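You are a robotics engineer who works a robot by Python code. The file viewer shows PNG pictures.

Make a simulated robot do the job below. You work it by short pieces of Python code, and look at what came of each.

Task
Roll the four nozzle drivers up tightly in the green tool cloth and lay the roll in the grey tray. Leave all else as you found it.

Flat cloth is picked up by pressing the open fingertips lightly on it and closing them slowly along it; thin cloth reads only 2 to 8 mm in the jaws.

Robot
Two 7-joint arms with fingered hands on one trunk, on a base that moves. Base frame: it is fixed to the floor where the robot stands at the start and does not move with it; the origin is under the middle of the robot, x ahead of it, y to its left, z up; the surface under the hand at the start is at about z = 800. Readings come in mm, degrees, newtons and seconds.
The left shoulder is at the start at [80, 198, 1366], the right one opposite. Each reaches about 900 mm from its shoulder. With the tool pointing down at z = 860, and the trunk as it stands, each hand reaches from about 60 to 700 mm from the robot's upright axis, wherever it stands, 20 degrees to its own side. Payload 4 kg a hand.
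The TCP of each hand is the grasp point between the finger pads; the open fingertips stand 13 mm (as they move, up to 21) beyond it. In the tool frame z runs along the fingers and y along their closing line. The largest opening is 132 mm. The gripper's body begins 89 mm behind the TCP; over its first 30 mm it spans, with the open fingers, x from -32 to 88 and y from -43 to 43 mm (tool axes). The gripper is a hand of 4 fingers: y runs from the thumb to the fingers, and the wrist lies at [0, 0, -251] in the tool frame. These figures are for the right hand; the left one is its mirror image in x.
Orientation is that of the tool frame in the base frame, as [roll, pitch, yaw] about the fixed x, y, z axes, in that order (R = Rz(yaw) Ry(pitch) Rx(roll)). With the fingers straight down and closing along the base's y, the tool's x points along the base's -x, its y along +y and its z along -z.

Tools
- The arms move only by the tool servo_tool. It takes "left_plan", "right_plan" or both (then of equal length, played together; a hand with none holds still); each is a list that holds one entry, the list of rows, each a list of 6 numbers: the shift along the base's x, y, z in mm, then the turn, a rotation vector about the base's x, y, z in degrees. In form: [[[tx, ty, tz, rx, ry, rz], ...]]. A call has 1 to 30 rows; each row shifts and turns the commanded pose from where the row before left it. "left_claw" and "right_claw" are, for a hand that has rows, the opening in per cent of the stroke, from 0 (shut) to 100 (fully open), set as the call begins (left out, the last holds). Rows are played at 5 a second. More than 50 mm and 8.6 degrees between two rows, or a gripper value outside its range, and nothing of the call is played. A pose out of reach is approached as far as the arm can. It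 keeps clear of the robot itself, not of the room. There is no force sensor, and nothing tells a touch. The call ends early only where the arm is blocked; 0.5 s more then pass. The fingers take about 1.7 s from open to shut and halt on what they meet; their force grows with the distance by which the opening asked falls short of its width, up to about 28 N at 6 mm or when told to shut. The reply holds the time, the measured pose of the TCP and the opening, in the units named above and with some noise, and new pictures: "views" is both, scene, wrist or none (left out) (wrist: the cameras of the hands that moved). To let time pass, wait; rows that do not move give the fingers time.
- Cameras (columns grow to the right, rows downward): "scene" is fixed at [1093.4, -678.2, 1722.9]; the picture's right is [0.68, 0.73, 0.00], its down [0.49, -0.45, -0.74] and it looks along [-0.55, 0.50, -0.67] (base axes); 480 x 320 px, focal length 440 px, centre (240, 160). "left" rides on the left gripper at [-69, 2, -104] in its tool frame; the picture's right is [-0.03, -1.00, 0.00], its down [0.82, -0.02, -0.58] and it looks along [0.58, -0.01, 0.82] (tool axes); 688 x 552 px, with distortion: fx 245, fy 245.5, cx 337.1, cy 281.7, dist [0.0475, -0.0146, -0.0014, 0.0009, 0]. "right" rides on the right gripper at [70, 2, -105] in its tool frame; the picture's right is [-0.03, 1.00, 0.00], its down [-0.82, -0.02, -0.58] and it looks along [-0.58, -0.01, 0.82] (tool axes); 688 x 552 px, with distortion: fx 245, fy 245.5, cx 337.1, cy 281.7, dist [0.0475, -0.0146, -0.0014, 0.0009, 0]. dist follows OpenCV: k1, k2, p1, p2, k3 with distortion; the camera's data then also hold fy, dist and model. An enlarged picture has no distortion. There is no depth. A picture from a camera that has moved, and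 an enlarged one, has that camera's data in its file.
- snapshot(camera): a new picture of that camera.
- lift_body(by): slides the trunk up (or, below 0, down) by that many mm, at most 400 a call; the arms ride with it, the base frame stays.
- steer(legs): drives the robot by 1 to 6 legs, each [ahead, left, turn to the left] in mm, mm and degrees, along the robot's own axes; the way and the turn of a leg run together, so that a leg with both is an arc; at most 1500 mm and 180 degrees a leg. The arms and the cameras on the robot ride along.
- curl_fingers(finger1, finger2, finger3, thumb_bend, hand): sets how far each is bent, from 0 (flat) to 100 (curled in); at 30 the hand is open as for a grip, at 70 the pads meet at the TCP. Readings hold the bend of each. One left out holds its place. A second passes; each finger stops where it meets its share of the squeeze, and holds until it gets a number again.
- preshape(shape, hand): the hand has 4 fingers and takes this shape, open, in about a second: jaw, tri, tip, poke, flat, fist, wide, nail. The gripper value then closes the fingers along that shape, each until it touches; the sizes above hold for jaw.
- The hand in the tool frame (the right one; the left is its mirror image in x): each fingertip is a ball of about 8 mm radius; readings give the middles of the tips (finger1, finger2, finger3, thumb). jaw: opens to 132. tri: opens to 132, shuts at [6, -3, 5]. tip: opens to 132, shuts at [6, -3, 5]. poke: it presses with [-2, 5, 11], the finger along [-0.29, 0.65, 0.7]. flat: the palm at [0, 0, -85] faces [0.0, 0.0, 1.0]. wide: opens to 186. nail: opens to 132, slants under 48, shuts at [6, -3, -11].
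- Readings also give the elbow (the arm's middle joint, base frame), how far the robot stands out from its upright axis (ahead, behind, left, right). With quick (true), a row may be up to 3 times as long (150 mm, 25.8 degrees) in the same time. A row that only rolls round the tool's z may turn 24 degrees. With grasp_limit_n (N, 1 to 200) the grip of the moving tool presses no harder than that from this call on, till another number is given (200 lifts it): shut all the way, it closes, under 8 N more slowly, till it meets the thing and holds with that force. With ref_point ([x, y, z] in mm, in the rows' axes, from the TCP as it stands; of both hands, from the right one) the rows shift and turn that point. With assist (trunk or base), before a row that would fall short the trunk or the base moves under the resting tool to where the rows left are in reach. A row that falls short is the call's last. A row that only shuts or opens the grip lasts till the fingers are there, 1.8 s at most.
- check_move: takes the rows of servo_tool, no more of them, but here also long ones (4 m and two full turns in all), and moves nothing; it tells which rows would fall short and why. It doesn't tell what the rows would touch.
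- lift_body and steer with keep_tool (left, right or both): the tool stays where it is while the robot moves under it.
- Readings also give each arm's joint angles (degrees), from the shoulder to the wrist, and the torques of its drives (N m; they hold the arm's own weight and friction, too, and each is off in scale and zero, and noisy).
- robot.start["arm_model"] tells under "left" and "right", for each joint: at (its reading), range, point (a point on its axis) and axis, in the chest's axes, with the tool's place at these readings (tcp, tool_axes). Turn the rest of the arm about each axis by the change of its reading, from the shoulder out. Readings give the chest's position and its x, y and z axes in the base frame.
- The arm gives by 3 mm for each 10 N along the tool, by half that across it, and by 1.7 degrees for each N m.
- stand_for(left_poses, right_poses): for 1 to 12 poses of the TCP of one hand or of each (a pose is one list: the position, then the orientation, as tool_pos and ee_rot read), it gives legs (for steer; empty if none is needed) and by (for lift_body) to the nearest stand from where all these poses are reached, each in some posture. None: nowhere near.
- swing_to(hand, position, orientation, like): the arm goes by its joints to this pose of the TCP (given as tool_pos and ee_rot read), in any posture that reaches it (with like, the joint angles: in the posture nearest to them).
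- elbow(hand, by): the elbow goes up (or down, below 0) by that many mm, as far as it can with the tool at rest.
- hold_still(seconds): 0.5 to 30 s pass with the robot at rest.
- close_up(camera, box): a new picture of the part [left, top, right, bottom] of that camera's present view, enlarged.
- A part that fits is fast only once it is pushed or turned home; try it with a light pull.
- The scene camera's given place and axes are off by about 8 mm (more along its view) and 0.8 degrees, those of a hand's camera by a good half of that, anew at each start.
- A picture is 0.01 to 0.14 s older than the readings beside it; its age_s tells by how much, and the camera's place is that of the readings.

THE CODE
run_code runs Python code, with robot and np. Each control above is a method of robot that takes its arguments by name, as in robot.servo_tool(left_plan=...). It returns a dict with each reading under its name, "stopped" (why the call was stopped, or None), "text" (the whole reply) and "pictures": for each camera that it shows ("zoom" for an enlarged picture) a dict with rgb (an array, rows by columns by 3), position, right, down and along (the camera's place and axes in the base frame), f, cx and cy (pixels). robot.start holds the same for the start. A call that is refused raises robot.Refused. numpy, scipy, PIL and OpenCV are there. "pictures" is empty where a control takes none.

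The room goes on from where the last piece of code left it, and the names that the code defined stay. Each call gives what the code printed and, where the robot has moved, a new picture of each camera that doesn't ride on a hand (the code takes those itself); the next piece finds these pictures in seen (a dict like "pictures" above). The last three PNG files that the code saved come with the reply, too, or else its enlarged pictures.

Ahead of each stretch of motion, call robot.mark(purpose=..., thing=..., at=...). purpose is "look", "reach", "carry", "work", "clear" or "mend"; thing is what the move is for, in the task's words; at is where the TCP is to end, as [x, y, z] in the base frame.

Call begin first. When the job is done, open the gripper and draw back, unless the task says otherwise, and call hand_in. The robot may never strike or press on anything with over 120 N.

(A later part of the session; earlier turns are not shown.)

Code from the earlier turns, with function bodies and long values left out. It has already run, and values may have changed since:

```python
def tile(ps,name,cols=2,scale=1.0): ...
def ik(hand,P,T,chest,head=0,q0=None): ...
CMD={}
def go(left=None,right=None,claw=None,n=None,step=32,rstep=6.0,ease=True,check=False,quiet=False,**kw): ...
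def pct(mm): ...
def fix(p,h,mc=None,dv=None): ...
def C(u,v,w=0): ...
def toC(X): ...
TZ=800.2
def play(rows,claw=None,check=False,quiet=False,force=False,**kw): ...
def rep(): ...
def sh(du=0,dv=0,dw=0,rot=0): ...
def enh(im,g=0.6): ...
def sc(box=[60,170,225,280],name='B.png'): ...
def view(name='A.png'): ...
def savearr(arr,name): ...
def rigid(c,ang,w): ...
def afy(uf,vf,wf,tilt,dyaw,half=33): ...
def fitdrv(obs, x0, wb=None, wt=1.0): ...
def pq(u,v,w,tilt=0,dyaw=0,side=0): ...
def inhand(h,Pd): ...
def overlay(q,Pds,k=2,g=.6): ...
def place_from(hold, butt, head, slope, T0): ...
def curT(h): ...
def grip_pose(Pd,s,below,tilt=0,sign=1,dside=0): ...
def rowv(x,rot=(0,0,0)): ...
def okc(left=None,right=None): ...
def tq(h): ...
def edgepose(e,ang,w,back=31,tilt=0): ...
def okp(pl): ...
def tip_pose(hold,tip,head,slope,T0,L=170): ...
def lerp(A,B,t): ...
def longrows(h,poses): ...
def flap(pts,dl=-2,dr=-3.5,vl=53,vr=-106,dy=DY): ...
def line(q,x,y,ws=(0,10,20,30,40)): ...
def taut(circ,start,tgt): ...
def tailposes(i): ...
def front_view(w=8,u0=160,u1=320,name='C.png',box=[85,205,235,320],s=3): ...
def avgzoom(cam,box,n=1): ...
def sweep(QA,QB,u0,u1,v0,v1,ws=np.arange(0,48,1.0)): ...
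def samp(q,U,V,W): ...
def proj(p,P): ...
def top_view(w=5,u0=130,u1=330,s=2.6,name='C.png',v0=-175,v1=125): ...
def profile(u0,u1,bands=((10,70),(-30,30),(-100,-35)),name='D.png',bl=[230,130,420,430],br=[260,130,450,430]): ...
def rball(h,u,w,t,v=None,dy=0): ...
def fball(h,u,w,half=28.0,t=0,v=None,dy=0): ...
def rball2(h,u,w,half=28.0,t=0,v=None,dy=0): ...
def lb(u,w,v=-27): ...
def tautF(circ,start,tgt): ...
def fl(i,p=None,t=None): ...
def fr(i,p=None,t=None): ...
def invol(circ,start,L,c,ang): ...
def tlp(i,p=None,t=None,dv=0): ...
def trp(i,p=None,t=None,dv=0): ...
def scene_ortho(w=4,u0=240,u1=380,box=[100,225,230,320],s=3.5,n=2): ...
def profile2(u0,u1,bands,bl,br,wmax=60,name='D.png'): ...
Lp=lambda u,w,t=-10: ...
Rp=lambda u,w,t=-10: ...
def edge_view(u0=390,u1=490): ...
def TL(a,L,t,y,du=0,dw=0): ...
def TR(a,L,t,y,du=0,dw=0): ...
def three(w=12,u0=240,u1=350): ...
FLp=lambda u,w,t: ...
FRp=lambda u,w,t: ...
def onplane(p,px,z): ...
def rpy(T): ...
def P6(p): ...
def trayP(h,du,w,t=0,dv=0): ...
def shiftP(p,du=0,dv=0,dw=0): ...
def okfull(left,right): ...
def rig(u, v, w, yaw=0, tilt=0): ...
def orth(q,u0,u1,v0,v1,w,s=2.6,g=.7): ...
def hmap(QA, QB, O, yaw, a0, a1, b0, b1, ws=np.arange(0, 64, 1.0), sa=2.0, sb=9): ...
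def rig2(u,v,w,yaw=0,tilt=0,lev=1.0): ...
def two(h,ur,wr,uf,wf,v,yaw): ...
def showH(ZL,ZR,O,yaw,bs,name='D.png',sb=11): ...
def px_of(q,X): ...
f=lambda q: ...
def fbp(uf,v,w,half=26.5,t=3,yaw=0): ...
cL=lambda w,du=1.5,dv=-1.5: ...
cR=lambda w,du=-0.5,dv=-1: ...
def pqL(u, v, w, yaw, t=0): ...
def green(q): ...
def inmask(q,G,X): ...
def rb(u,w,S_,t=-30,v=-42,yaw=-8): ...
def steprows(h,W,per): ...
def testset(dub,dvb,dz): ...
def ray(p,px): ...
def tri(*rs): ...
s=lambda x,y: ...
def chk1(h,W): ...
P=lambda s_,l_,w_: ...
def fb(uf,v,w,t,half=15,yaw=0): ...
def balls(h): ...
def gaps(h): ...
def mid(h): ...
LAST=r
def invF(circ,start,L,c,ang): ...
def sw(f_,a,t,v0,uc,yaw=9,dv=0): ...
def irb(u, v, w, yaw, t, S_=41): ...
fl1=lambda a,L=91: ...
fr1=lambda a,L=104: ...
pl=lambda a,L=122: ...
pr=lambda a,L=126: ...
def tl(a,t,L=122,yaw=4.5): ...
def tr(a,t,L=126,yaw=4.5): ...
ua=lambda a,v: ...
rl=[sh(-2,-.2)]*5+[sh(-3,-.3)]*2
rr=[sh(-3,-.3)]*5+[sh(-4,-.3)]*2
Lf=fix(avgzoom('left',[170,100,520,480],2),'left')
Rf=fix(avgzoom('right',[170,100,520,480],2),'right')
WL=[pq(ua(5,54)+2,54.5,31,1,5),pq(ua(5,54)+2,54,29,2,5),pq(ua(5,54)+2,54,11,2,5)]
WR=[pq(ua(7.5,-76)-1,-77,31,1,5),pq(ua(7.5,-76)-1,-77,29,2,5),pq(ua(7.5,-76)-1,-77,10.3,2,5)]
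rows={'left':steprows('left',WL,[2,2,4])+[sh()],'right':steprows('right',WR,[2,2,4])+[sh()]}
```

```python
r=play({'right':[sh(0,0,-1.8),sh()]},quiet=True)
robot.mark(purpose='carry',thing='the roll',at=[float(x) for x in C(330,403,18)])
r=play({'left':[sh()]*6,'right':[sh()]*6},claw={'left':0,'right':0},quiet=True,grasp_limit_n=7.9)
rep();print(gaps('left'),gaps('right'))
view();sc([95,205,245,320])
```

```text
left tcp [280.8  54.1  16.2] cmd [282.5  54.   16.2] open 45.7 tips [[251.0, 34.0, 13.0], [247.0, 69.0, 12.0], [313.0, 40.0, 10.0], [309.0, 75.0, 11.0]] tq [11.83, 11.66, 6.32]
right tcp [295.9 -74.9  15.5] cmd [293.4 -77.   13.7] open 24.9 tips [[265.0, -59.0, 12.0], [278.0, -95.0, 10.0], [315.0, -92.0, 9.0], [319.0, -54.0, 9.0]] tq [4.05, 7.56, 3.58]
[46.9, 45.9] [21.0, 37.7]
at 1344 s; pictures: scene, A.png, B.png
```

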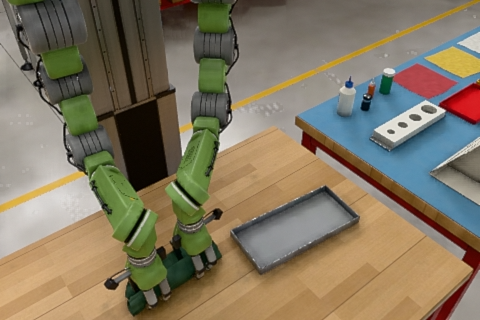

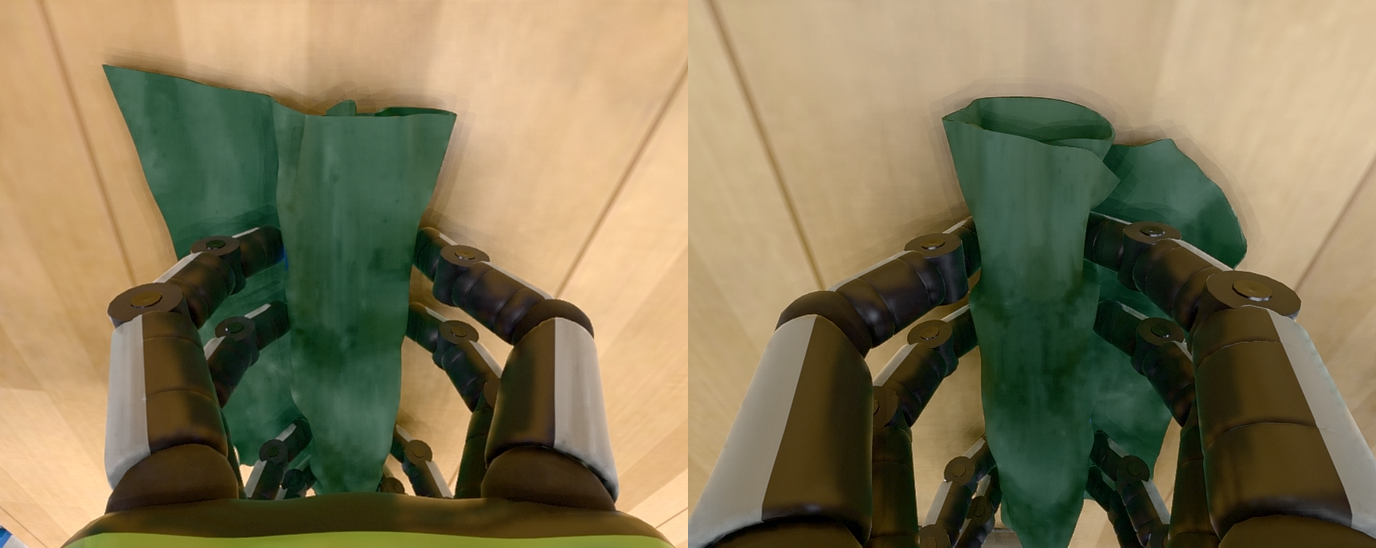

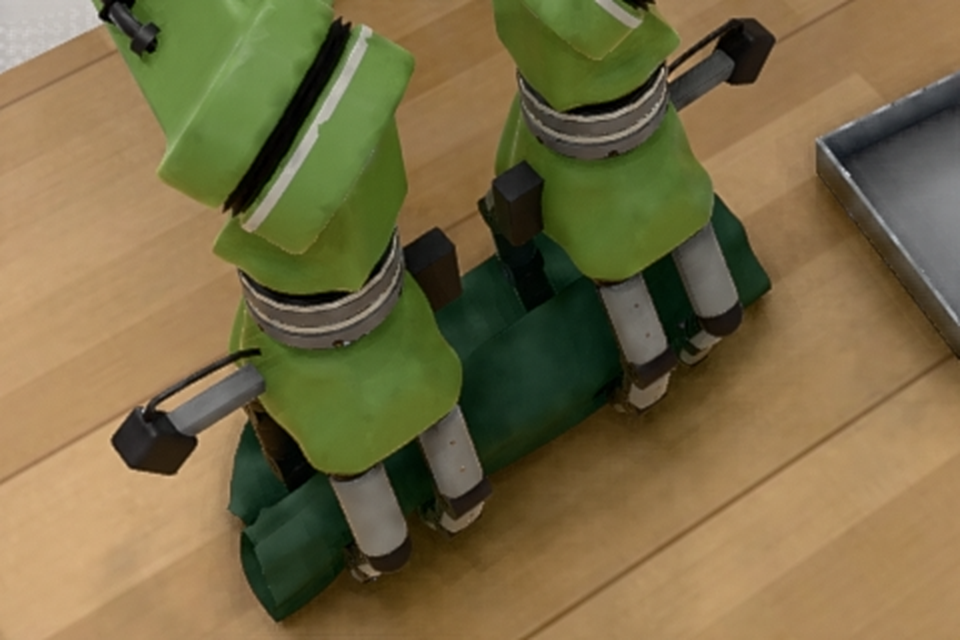

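```python
a=avgzoom('left',[260,130,430,400],3);b=avgzoom('right',[260,130,430,400],3)
tile([enh(q['rgb'],.6) for q in (a,b)],'A.png')
ZL=fix(avgzoom('left',[250,130,440,480],3),'left');ZR=fix(avgzoom('right',[250,130,440,480],3),'right')
showH(ZL,ZR,(280,0),5,[80,60,40,20,0,-20,-40,-60,-80],sb=8)
savearr(np.vstack([orth(ZL,220,345,-140,140,20,3.2),orth(ZR,220,345,-140,140,20,3.2)]),'C.png')
```

```text
at 1352 s; pictures: A.png, D.png, C.png
```

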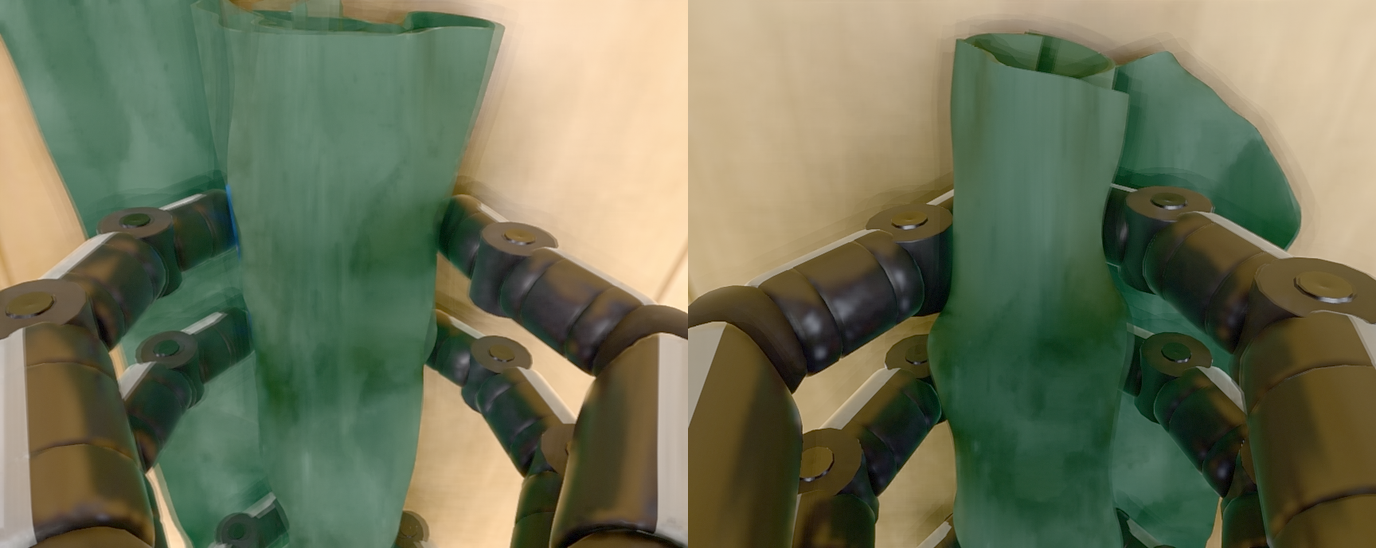

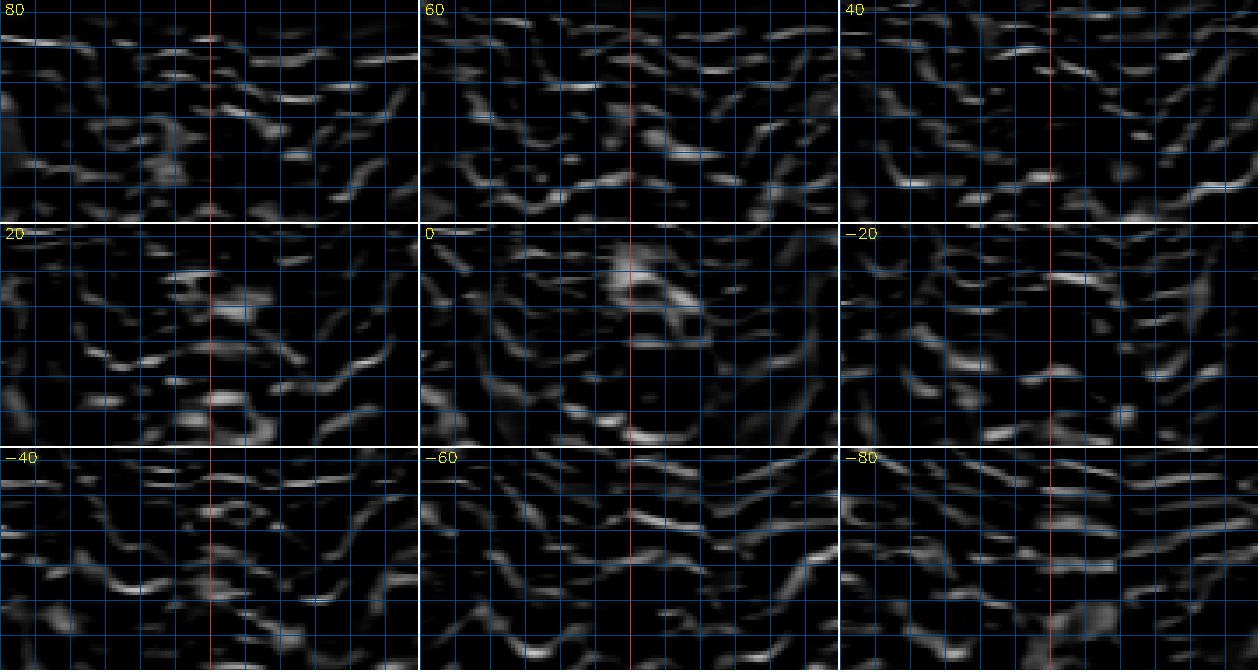

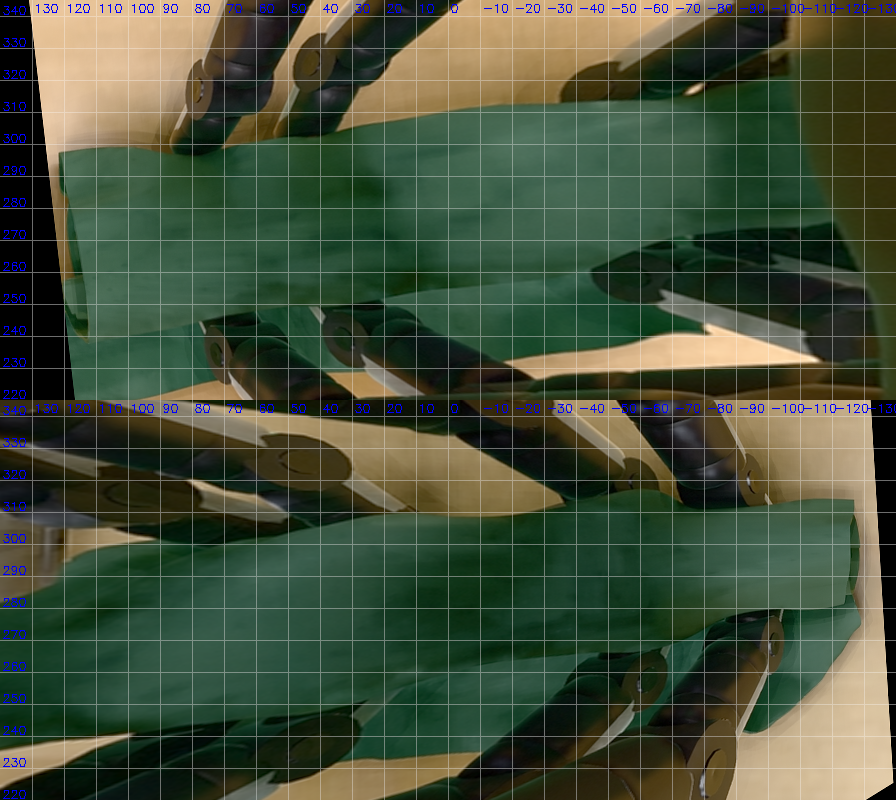

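```python
r=play({'left':[sh()],'right':[sh()]},quiet=True)
rep();print(gaps('left'),gaps('right'),LAST['left_bend'],LAST['right_bend'])
a=avgzoom('left',[260,130,430,400],3);b=avgzoom('right',[260,130,430,400],3)
tile([enh(q['rgb'],.6) for q in (a,b)],'A.png');z=sc([115,255,185,320])
```

```text
left tcp [280.3  53.7  17. ] cmd [282.5  54.   16.2] open 23.9 tips [[263.0, 34.0, 12.0], [260.0, 70.0, 14.0], [300.0, 38.0, 12.0], [297.0, 73.0, 13.0]] tq [10.56, 10.69, 4.0]
right tcp [295.8 -75.1  14.4] cmd [293.4 -77.   13.7] open 5.3 tips [[278.0, -58.0, 11.0], [287.0, -94.0, 10.0], [299.0, -57.0, 9.0], [306.0, -92.0, 8.0]] tq [4.94, 9.13, 4.83]
[21.1, 20.4] [3.0, 5.4] [64.0, 64.0, 64.0, 63.0] [69.0, 65.0, 71.0, 69.0]
at 1358 s; pictures: scene, A.png, B.png
```

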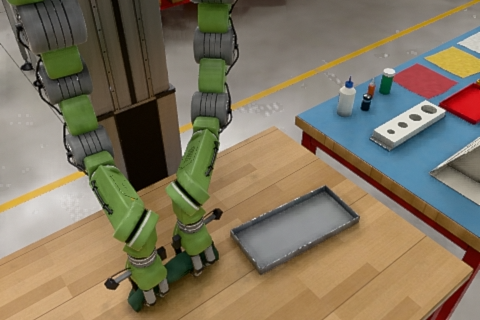

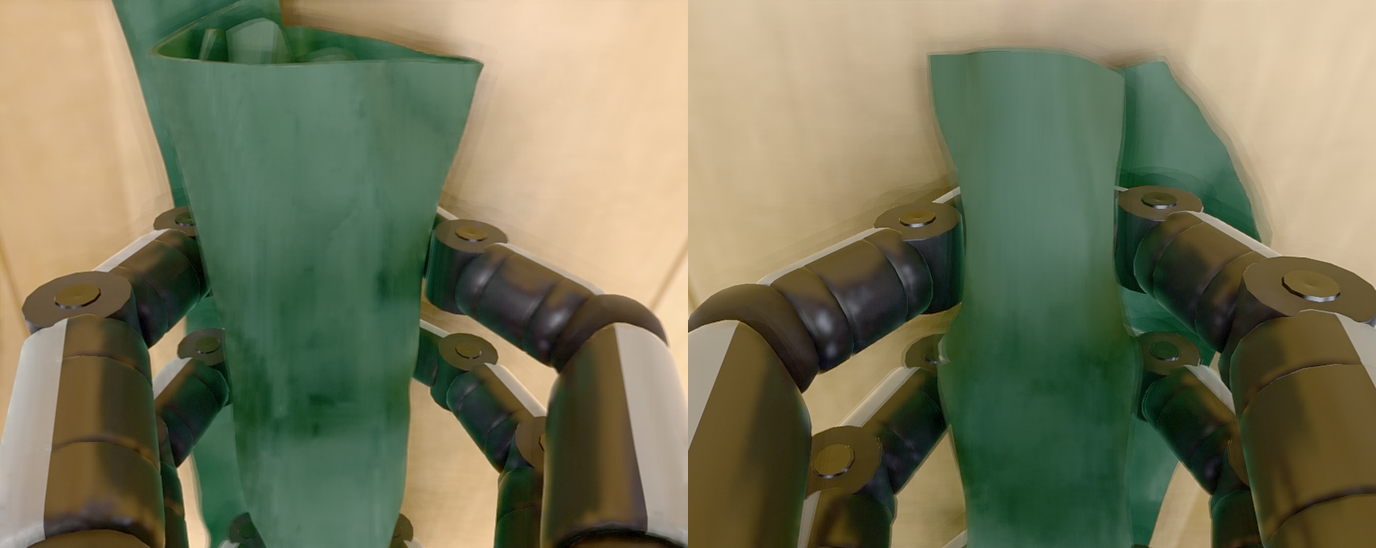

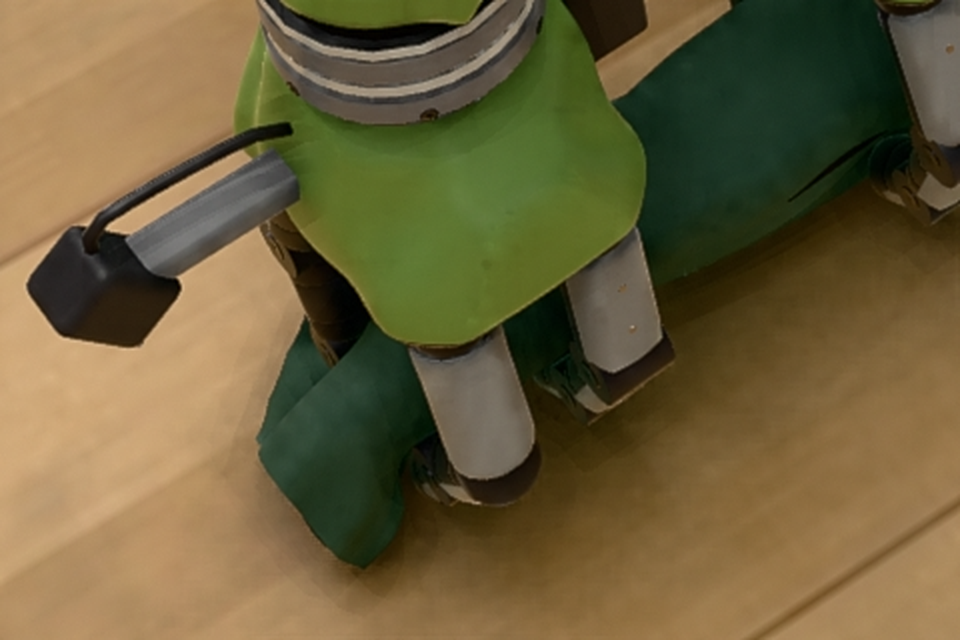

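```python
A_=fix(a,'left');B_=fix(b,'right')
for px in ((115,0),(170,190),(187,330),(190,440),(205,530)): print('L',px,np.round(toC(onplane(A_,px,TZ+3))[:2],0))
for px in ((477,62),(520,130),(565,200),(583,240),(525,360),(485,470),(468,545)): print('R',px,np.round(toC(onplane(B_,px,TZ+3))[:2],0))
P0={h:CMD[h] for h in ('left','right')};M0=(P0['left'][0]+P0['right'][0])/2;m0=toC(M0);print(m0)
# tray frame
ty=np.radians(-5)
def T2(du,dv): return 342+du*np.cos(ty)-dv*np.sin(ty),337+du*np.sin(ty)+dv*np.cos(ty)
chest=np.array(LAST['chest position'])
for nm,(u,v,w,yaw) in dict(lift=(288,-11,80,0),mid=(325,150,90,-6),over=(*T2(25,-12),85,-11.5),down=(*T2(-22,-12),19,-11.5)).items():
    q=rig(u,v,w,yaw);print(nm,{h:np.round(toC(q[h][0]),0).tolist() for h in q})
    for h in q:
        qq,e=ik(h,*q[h],chest,-5,np.array(LAST[h+'_joint angles']));print('  ',h,qq.round(0),round(e,1))
```

```text
L (115, 0) [223. 116.]
L (170, 190) [233.  73.]
L (187, 330) [235.  25.]
L (190, 440) [233. -30.]
L (205, 530) [238. -92.]
R (477, 62) [ 269. -124.]
R (520, 130) [ 256. -111.]
R (565, 200) [241. -96.]
R (583, 240) [233. -85.]
R (525, 360) [236. -46.]
R (485, 470) [236.   5.]
R (468, 545) [231.  53.]
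[287.91703609 -11.4841832   14.9468323 ]
lift {'left': [283.0, 54.0, 81.0], 'right': [293.0, -77.0, 79.0]}
   left [-43.   2.  37.  67. 130. 137.  -4.] 0.0
   right [  6. -24.  48.  84. 124. 143. -66.] 0.0
mid {'left': [326.0, 216.0, 91.0], 'right': [324.0, 84.0, 89.0]}
   left [-21. -13.  52.  68. 127. 140. -35.] 0.0
   right [-19. -10.  41.  79. 122. 146. -38.] 0.0
over {'left': [374.0, 388.0, 86.0], 'right': [358.0, 258.0, 84.0]}
   left [  4.  -8.  51.  61. 129. 135. -62.] 0.0
   right [-36.  20.  22.  61. 133. 132.  -4.] 0.0
down {'left': [327.0, 392.0, 20.0], 'right': [311.0, 262.0, 18.0]}
   left [  5. -13.  39.  72. 135. 125. -57.] 0.0
   right [-40.  13.  19.  63. 141. 120.   7.] 0.0
at 1358 s; pictures: none, as the robot has not moved
```

```python
def gor(Q,**kw): return go(left=[q['left'] for q in Q],right=[q['right'] for q in Q],quiet=True,**kw)
robot.mark(purpose='carry',thing='the roll',at=[float(x) for x in rig(*T2(-22,-12),19,-10.5)['left'][0]])
r=gor([rig(m0[0],m0[1],30),rig(m0[0]+1,m0[1],62)],step=9)
gl,gr=gaps('left'),gaps('right');print(gl,gr,LAST['left_joint torques'][1:4],LAST['right_joint torques'][1:4],LAST['t'])
z=sc([105,205,245,320])
```

```text
[19.7, 18.7] [0.9, 2.0] [11.8, 11.97, 5.23] [6.44, 11.16, 4.68] 1361.0
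at 1362 s; pictures: scene, B.png
```

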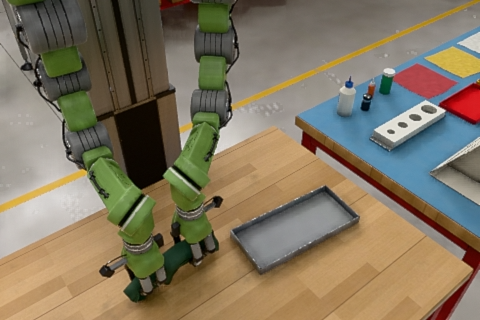

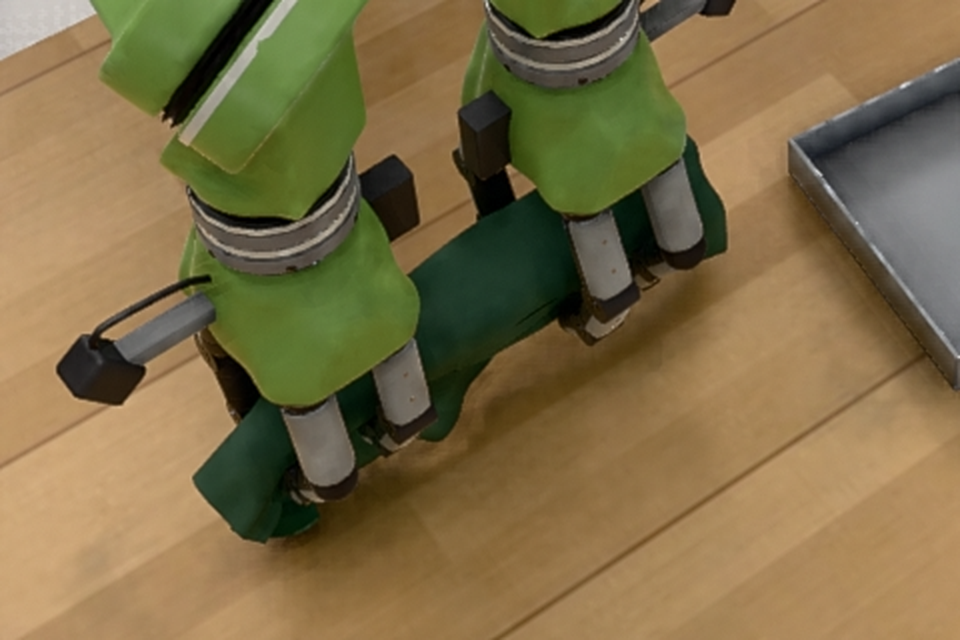

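```python
Q=[rig(292,-3,86,-0.5),rig(306,50,97,-2),rig(348,200,97,-7),rig(*T2(40,-30),94,-10.5),rig(*T2(42,-12),80,-10.5),rig(*T2(42,-12),66,-10.5)]
r=gor(Q,step=22)
print(gaps('left'),gaps('right'),LAST['t']);rep()
z=sc([215,165,375,285]);view()
```

```text
[18.6, 18.7] [2.6, 1.4] 1370.3
left tcp [387.3 389.5  67.2] cmd [389.4 386.8  67.2] open 22.1 tips [[368.0, 373.0, 63.0], [371.0, 409.0, 64.0], [402.0, 370.0, 63.0], [405.0, 406.0, 62.0]] tq [11.67, 12.43, 5.77]
right tcp [377.8 260.5  64.7] cmd [376.2 256.   64.8] open 1.8 tips [[366.0, 243.0, 59.0], [365.0, 280.0, 61.0], [385.0, 242.0, 58.0], [382.0, 278.0, 59.0]] tq [15.42, 12.29, 5.32]
at 1372 s; pictures: scene, B.png, A.png
```

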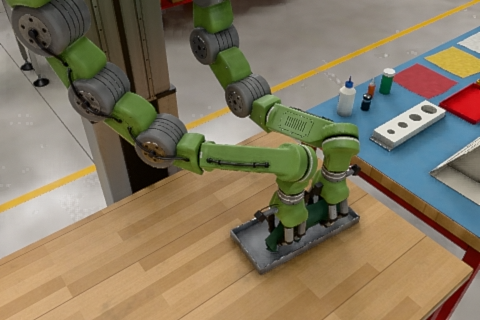

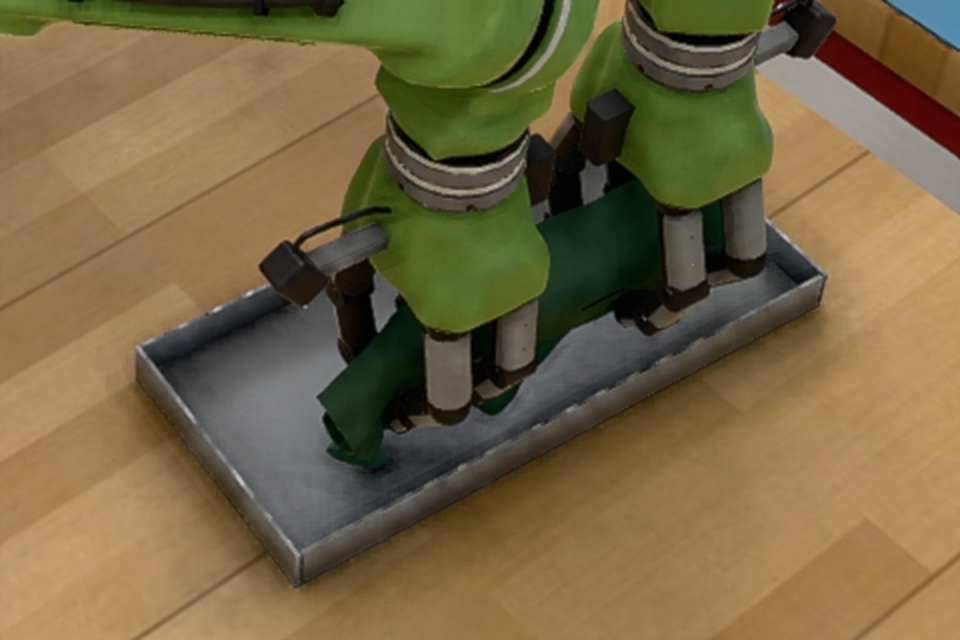

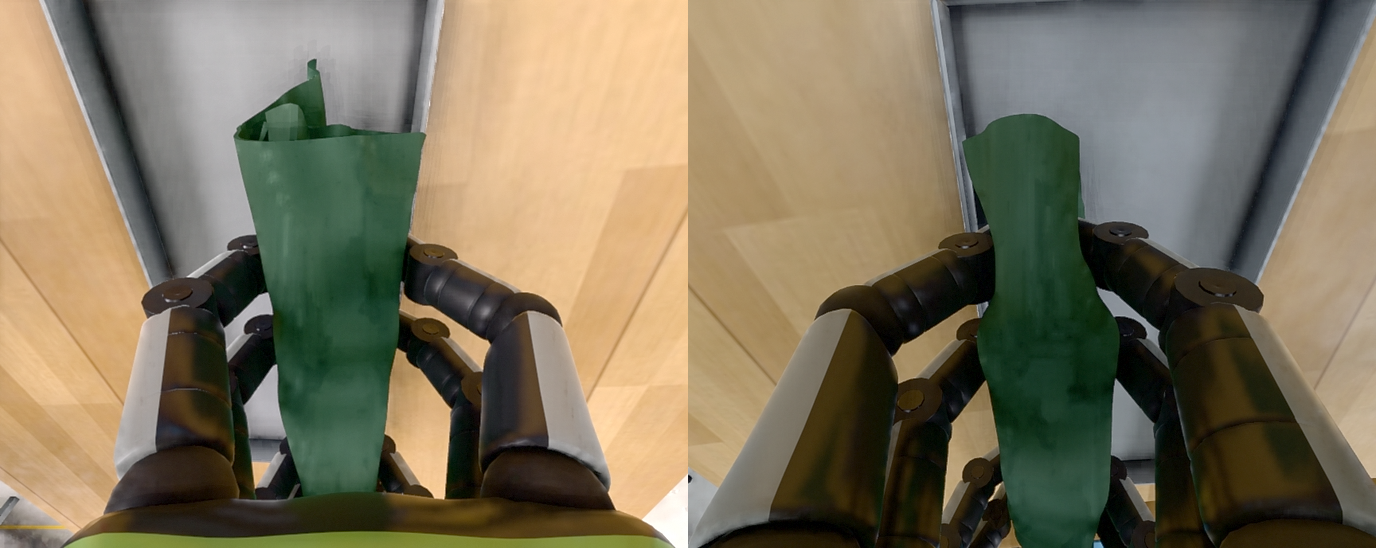

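```python
Q=[rig(*T2(37,-13),54,-10.5),rig(*T2(20,-13),45,-10.5),rig(*T2(-3,-13),31,-10.5),rig(*T2(-19,-13),21.5,-10.5),rig(*T2(-20,-13),19.8,-10.5)]
r=gor(Q,step=9)
print(gaps('left'),gaps('right'),LAST['t']);rep()
z=sc([215,165,375,285]);view()
```

```text
[20.0, 18.7] [2.6, 0.4] 1378.3
left tcp [325.1 392.9  21.2] cmd [327.5 391.2  21. ] open 22.1 tips [[304.0, 377.0, 17.0], [308.0, 413.0, 18.0], [340.0, 373.0, 17.0], [343.0, 409.0, 16.0]] tq [8.07, 11.02, 6.11]
right tcp [314.5 265.3  18.7] cmd [314.4 260.4  18.5] open 1.7 tips [[303.0, 248.0, 13.0], [302.0, 285.0, 15.0], [321.0, 247.0, 13.0], [318.0, 282.0, 15.0]] tq [13.68, 10.95, 5.66]
at 1379 s; pictures: scene, B.png, A.png
```

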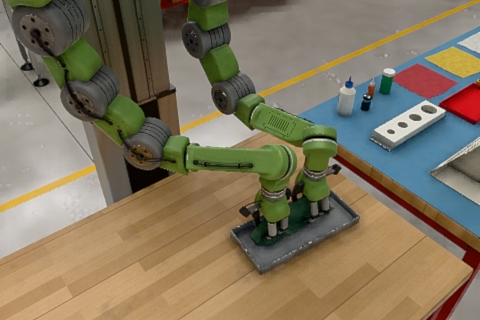

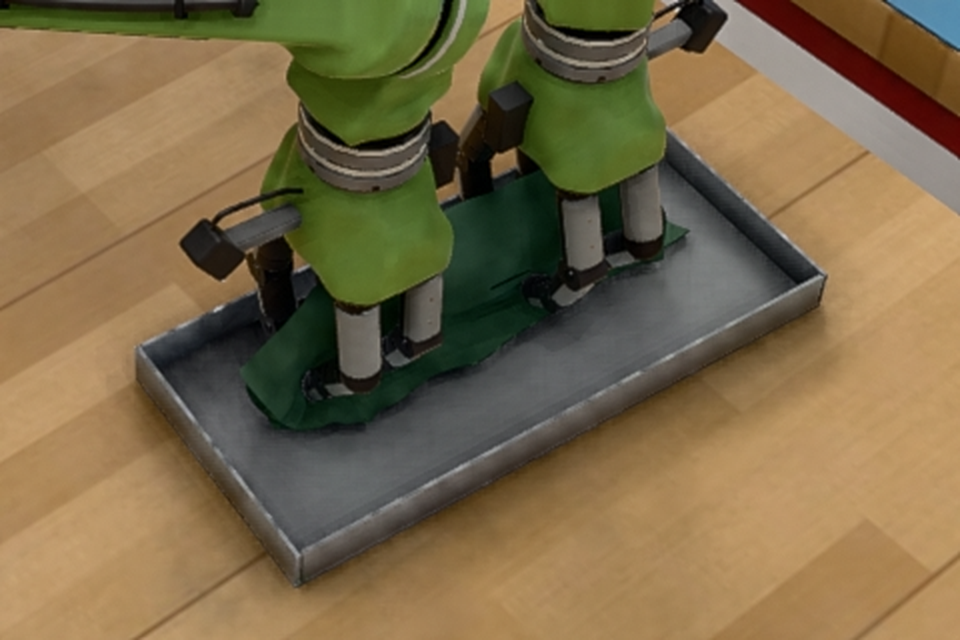

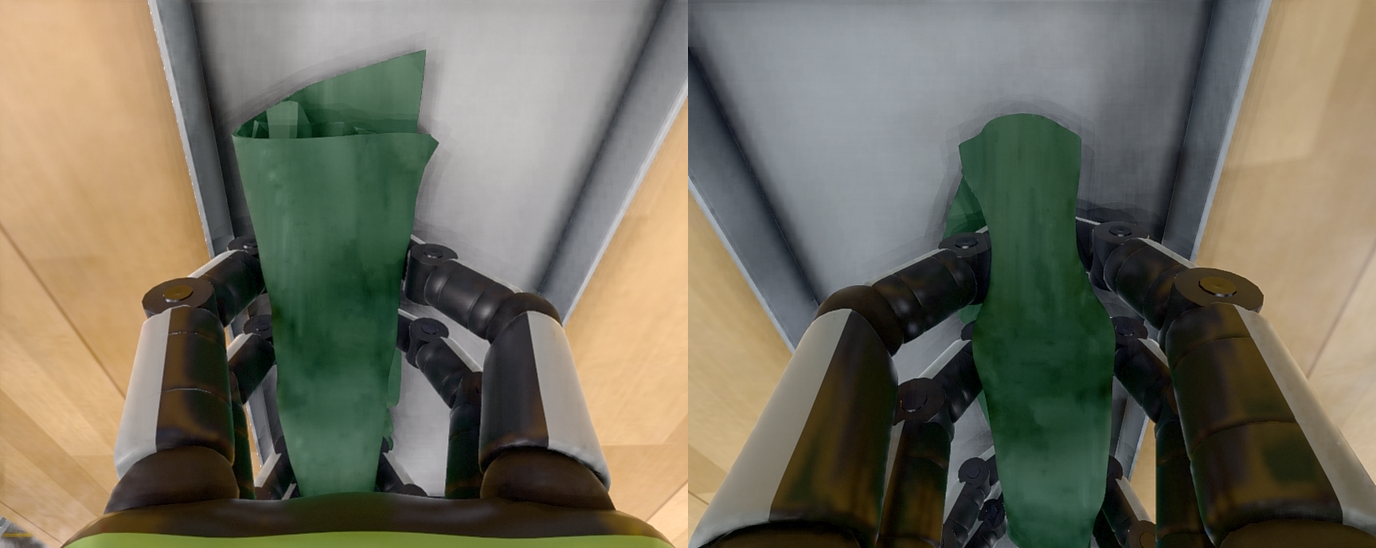

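```python
robot.mark(purpose='carry',thing='the roll',at=[float(x) for x in C(343,391,30)])
X0={'left':324+2.4,'right':311.5};V0={'left':391.2,'right':260.4};FL=3.6
SEQ={'left':[(-18,15,18.5,9.5),(-20,18,27,9.5),(-20,23,37,9.5),(-18,29,46,10),(-15,34,53,10.5),(-17,37,64,11.5)],
     'right':[(-16,13,16,9.5),(-19,16,25,9.5),(-20,20,34,9.5),(-19,25,42,10),(-17,30,49,10.5),(-19,34,61,11.5)]}
def relstep(k,n=4):
    W={};cl={}
    for h in SEQ:
        ur,wr,uf,wf=SEQ[h][k];p,o=two(h,X0[h]+ur,wr+FL,X0[h]+uf,wf+FL,V0[h]-(ur+uf)/2*0.087,-5);W[h]=p;cl[h]=pct(o)
    rows={h:steprows(h,[W[h]],[n-1])+[sh()] for h in W}
    play(rows,claw=cl,quiet=True)
    print(k,{h:round(cl[h]*1.32,1) for h in cl},gaps('left'),gaps('right'),balls('left')[:,[0,2]].round(0).tolist(),balls('right')[:,[0,2]].round(0).tolist())
for k in range(3): relstep(k)
z=sc([215,165,375,285]);view()
```

```text
0 {'left': np.float64(19.9), 'right': np.float64(15.2)} [18.7, 18.7] [6.2, 10.0] [[310.0, 20.0], [307.0, 18.0], [341.0, 13.0], [344.0, 13.0]] [[301.0, 17.0], [301.0, 16.0], [327.0, 14.0], [322.0, 14.0]]
1 {'left': np.float64(30.8), 'right': np.float64(27.5)} [31.3, 31.1] [28.8, 27.3] [[308.0, 22.0], [303.0, 23.0], [349.0, 14.0], [354.0, 13.0]] [[293.0, 20.0], [297.0, 20.0], [339.0, 14.0], [337.0, 14.0]]
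2 {'left': np.float64(41.6), 'right': np.float64(38.0)} [42.7, 42.6] [39.5, 37.1] [[307.0, 27.0], [304.0, 27.0], [361.0, 13.0], [364.0, 14.0]] [[291.0, 24.0], [295.0, 22.0], [347.0, 13.0], [346.0, 13.0]]
at 1385 s; pictures: scene, B.png, A.png
```

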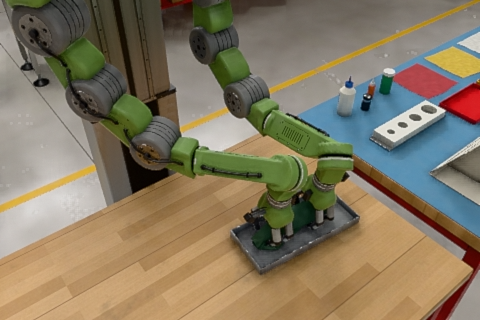

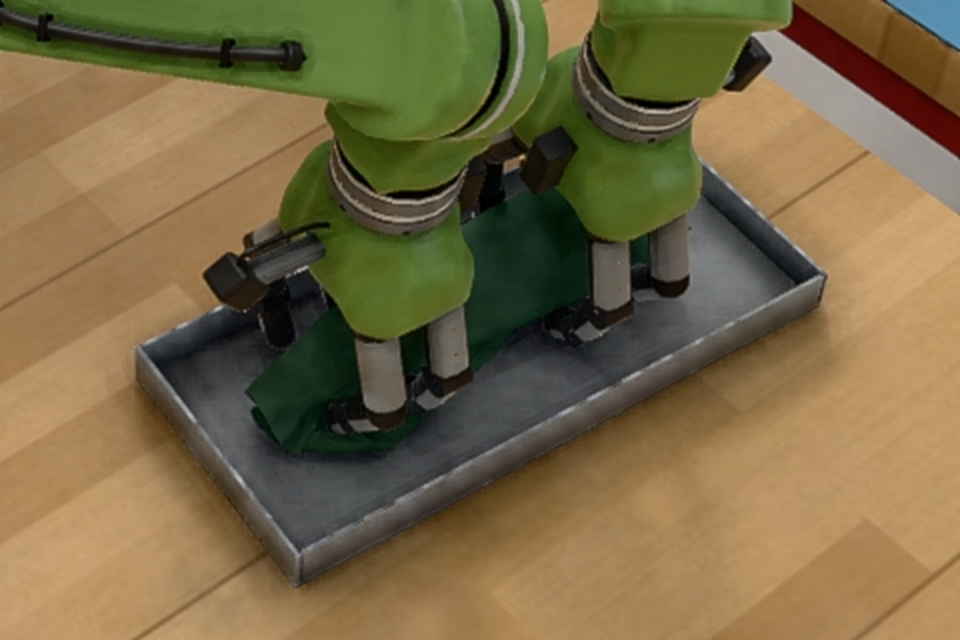

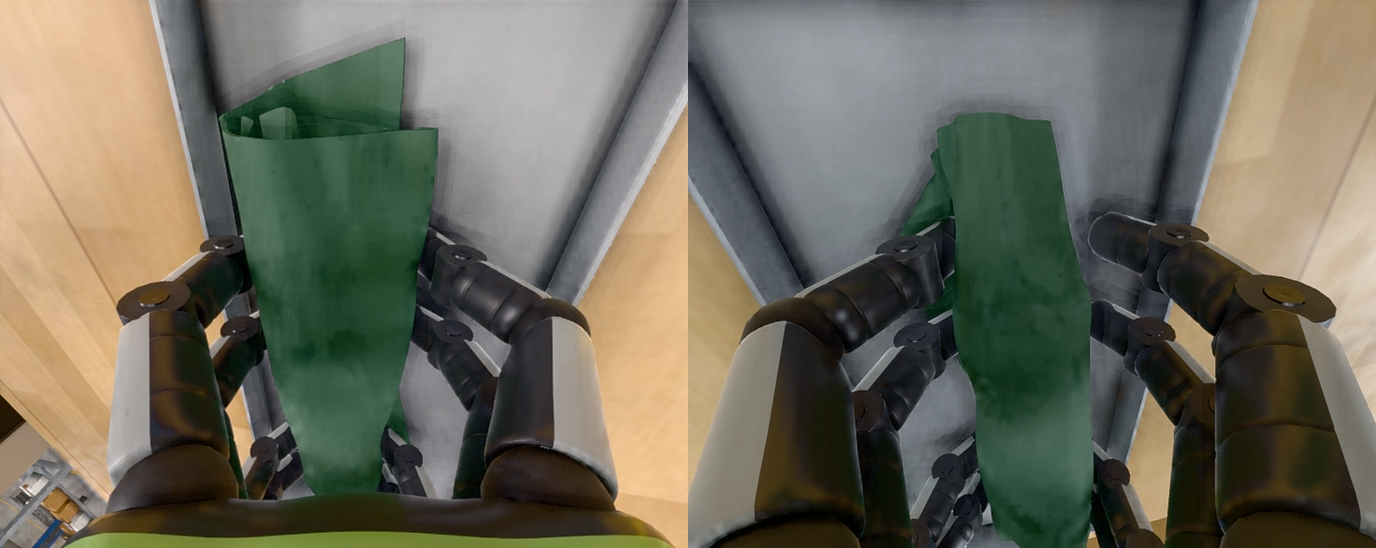

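```python
ZL=fix(avgzoom('left',[240,130,440,480],3),'left');ZR=fix(avgzoom('right',[250,130,440,480],3),'right')
showH(ZL,ZR,(330,337),-5,[80,60,40,20,0,-20,-40,-60,-80],sb=8)
savearr(np.vstack([orth(ZL,270,400,200,480,30,3.2),orth(ZR,270,400,200,480,30,3.2)]),'C.png')
for h in ('left','right'): print(h,np.round(toC((ZL if h=='left' else ZR)['position']),0))
```

```text
left [363. 465. 135.]
right [333. 194. 122.]
at 1385 s; pictures: D.png, C.png
```

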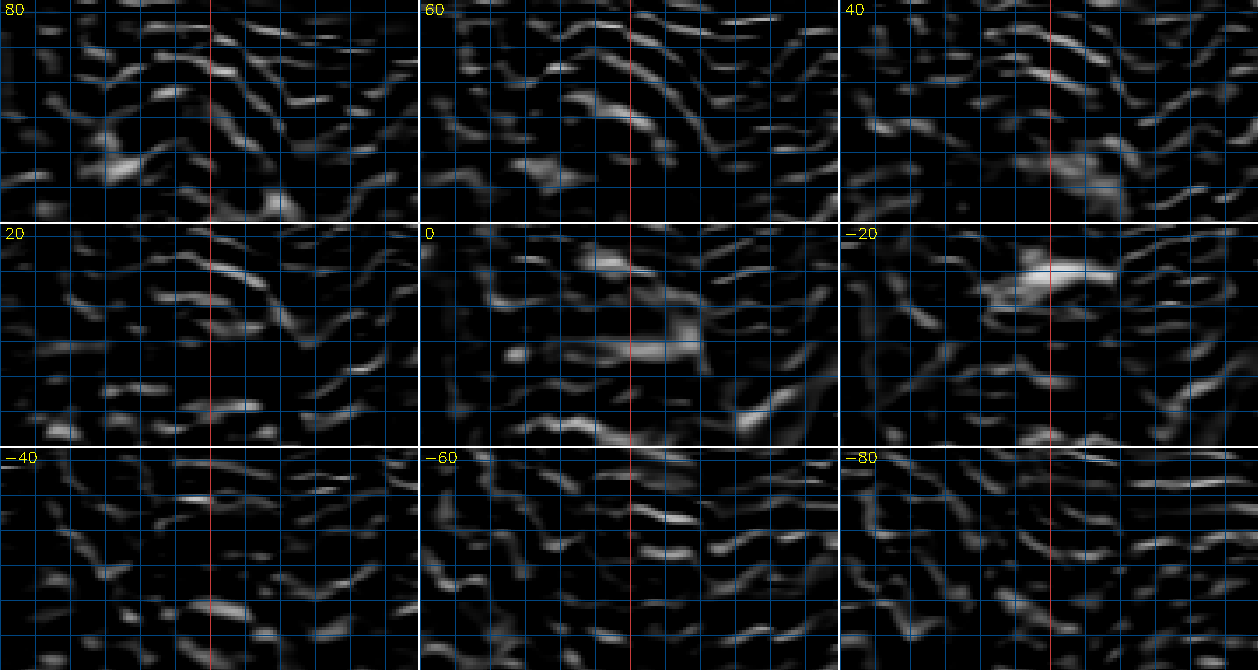

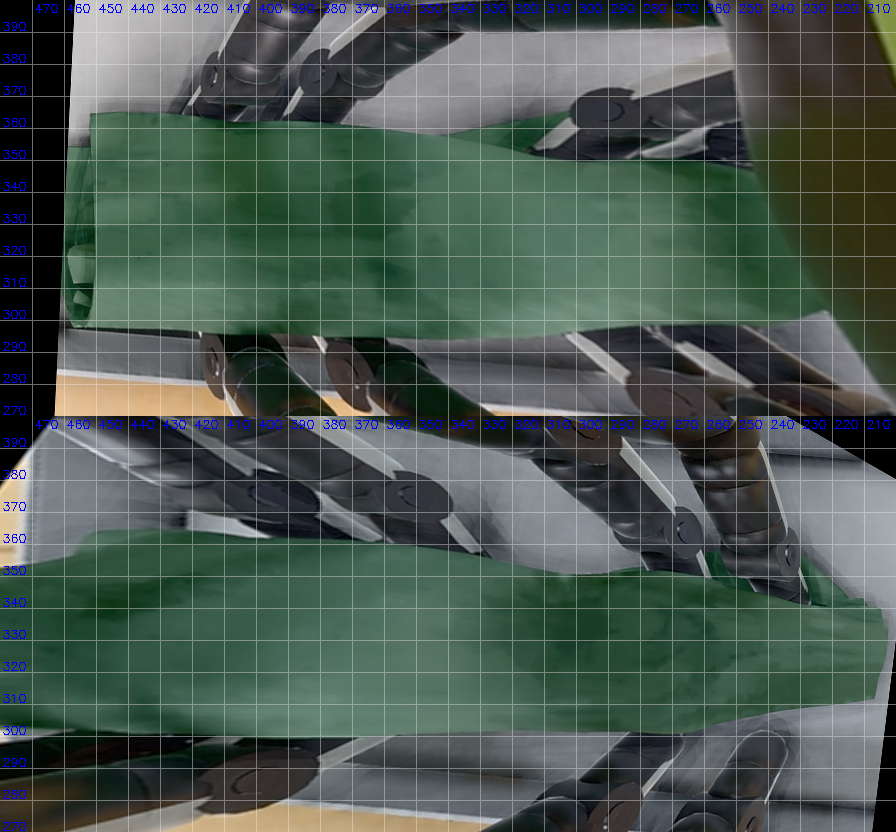

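```python
SEQ['left'][3]=(-17,27,46,10);SEQ['left'][4]=(-13,32,54,10.5)
SEQ['right'][3]=(-16,23,44,10);SEQ['right'][4]=(-12,28,53,10.5)
for k in (3,4): relstep(k,5)
z=sc([215,165,375,285]);view()
ZL=fix(avgzoom('left',[240,130,440,480],3),'left');ZR=fix(avgzoom('right',[250,130,440,480],3),'right')
savearr(np.vstack([orth(ZL,270,400,200,480,30,3.2),orth(ZR,270,400,200,480,30,3.2)]),'C.png')
for h in ('left','right'): print(h,np.round(toC((ZL if h=='left' else ZR)['position']),0))
```

```text
3 {'left': np.float64(48.3), 'right': np.float64(44.4)} [49.2, 48.9] [44.3, 44.8] [[310.0, 31.0], [307.0, 32.0], [370.0, 15.0], [372.0, 14.0]] [[296.0, 27.0], [298.0, 26.0], [358.0, 15.0], [354.0, 15.0]]
4 {'left': np.float64(53.4), 'right': np.float64(50.3)} [53.1, 53.2] [49.4, 49.8] [[314.0, 37.0], [312.0, 37.0], [377.0, 15.0], [380.0, 17.0]] [[300.0, 30.0], [303.0, 30.0], [366.0, 14.0], [362.0, 13.0]]
left [382. 465. 140.]
right [356. 192. 123.]
at 1387 s; pictures: scene, B.png, A.png, C.png
```

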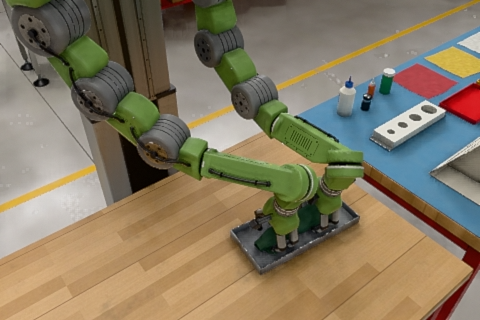

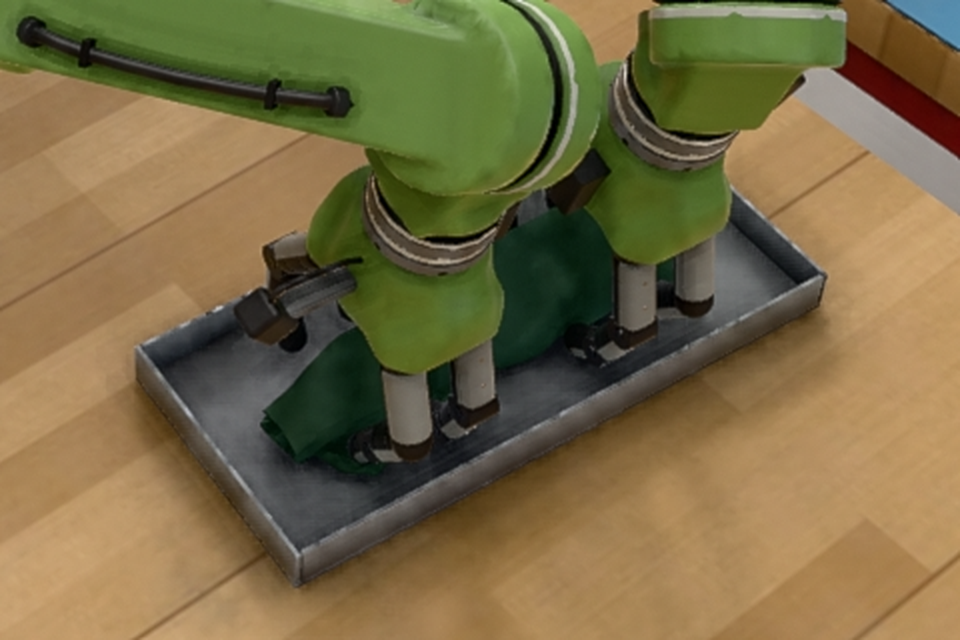

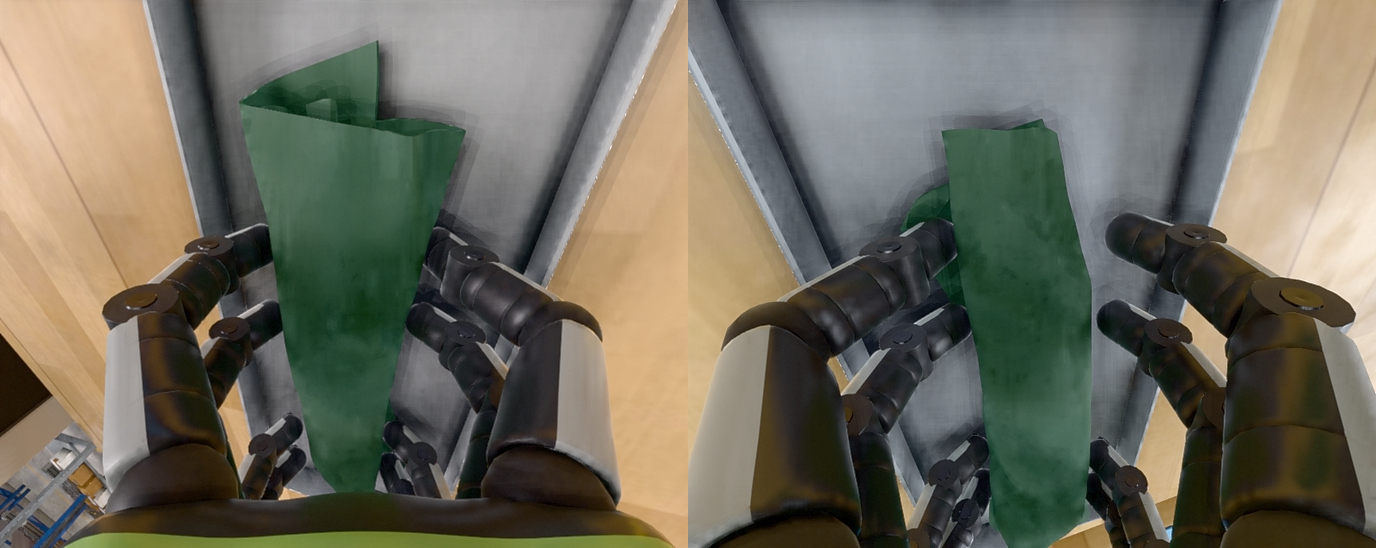

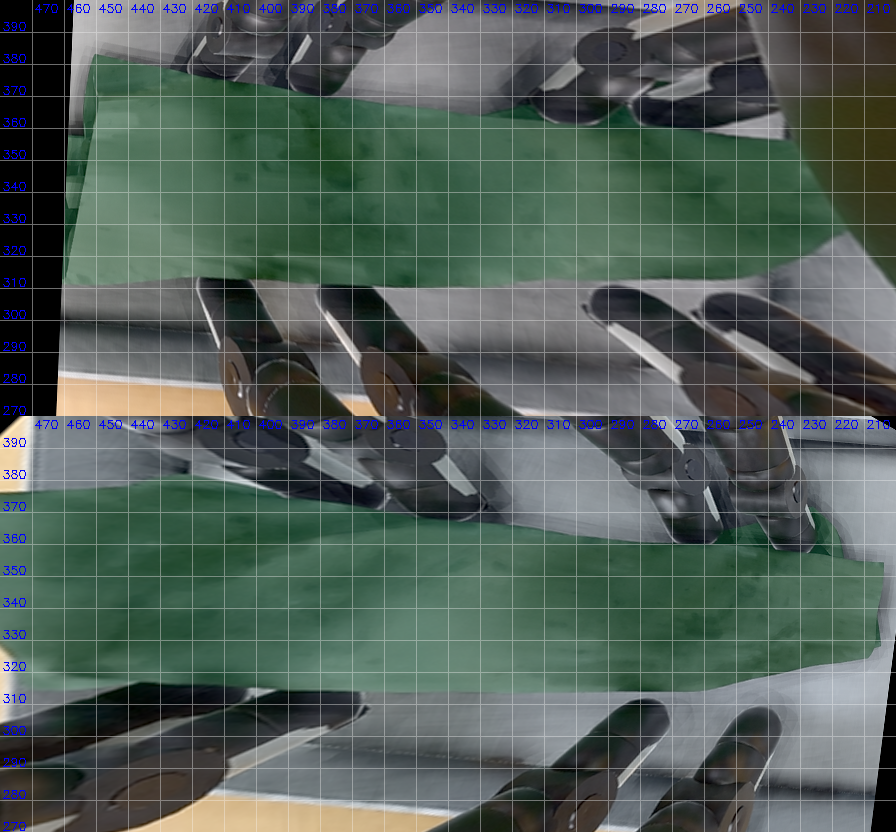

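```python
showH(ZL,ZR,(340,337),-5,[80,60,40,30,20,10,0,-20,-40,-60,-80,-100],sb=8)
tile([enh(ZL['rgb'],.6),enh(ZR['rgb'],.6)],'A.png')
```

```text
at 1387 s; pictures: D.png, A.png
```

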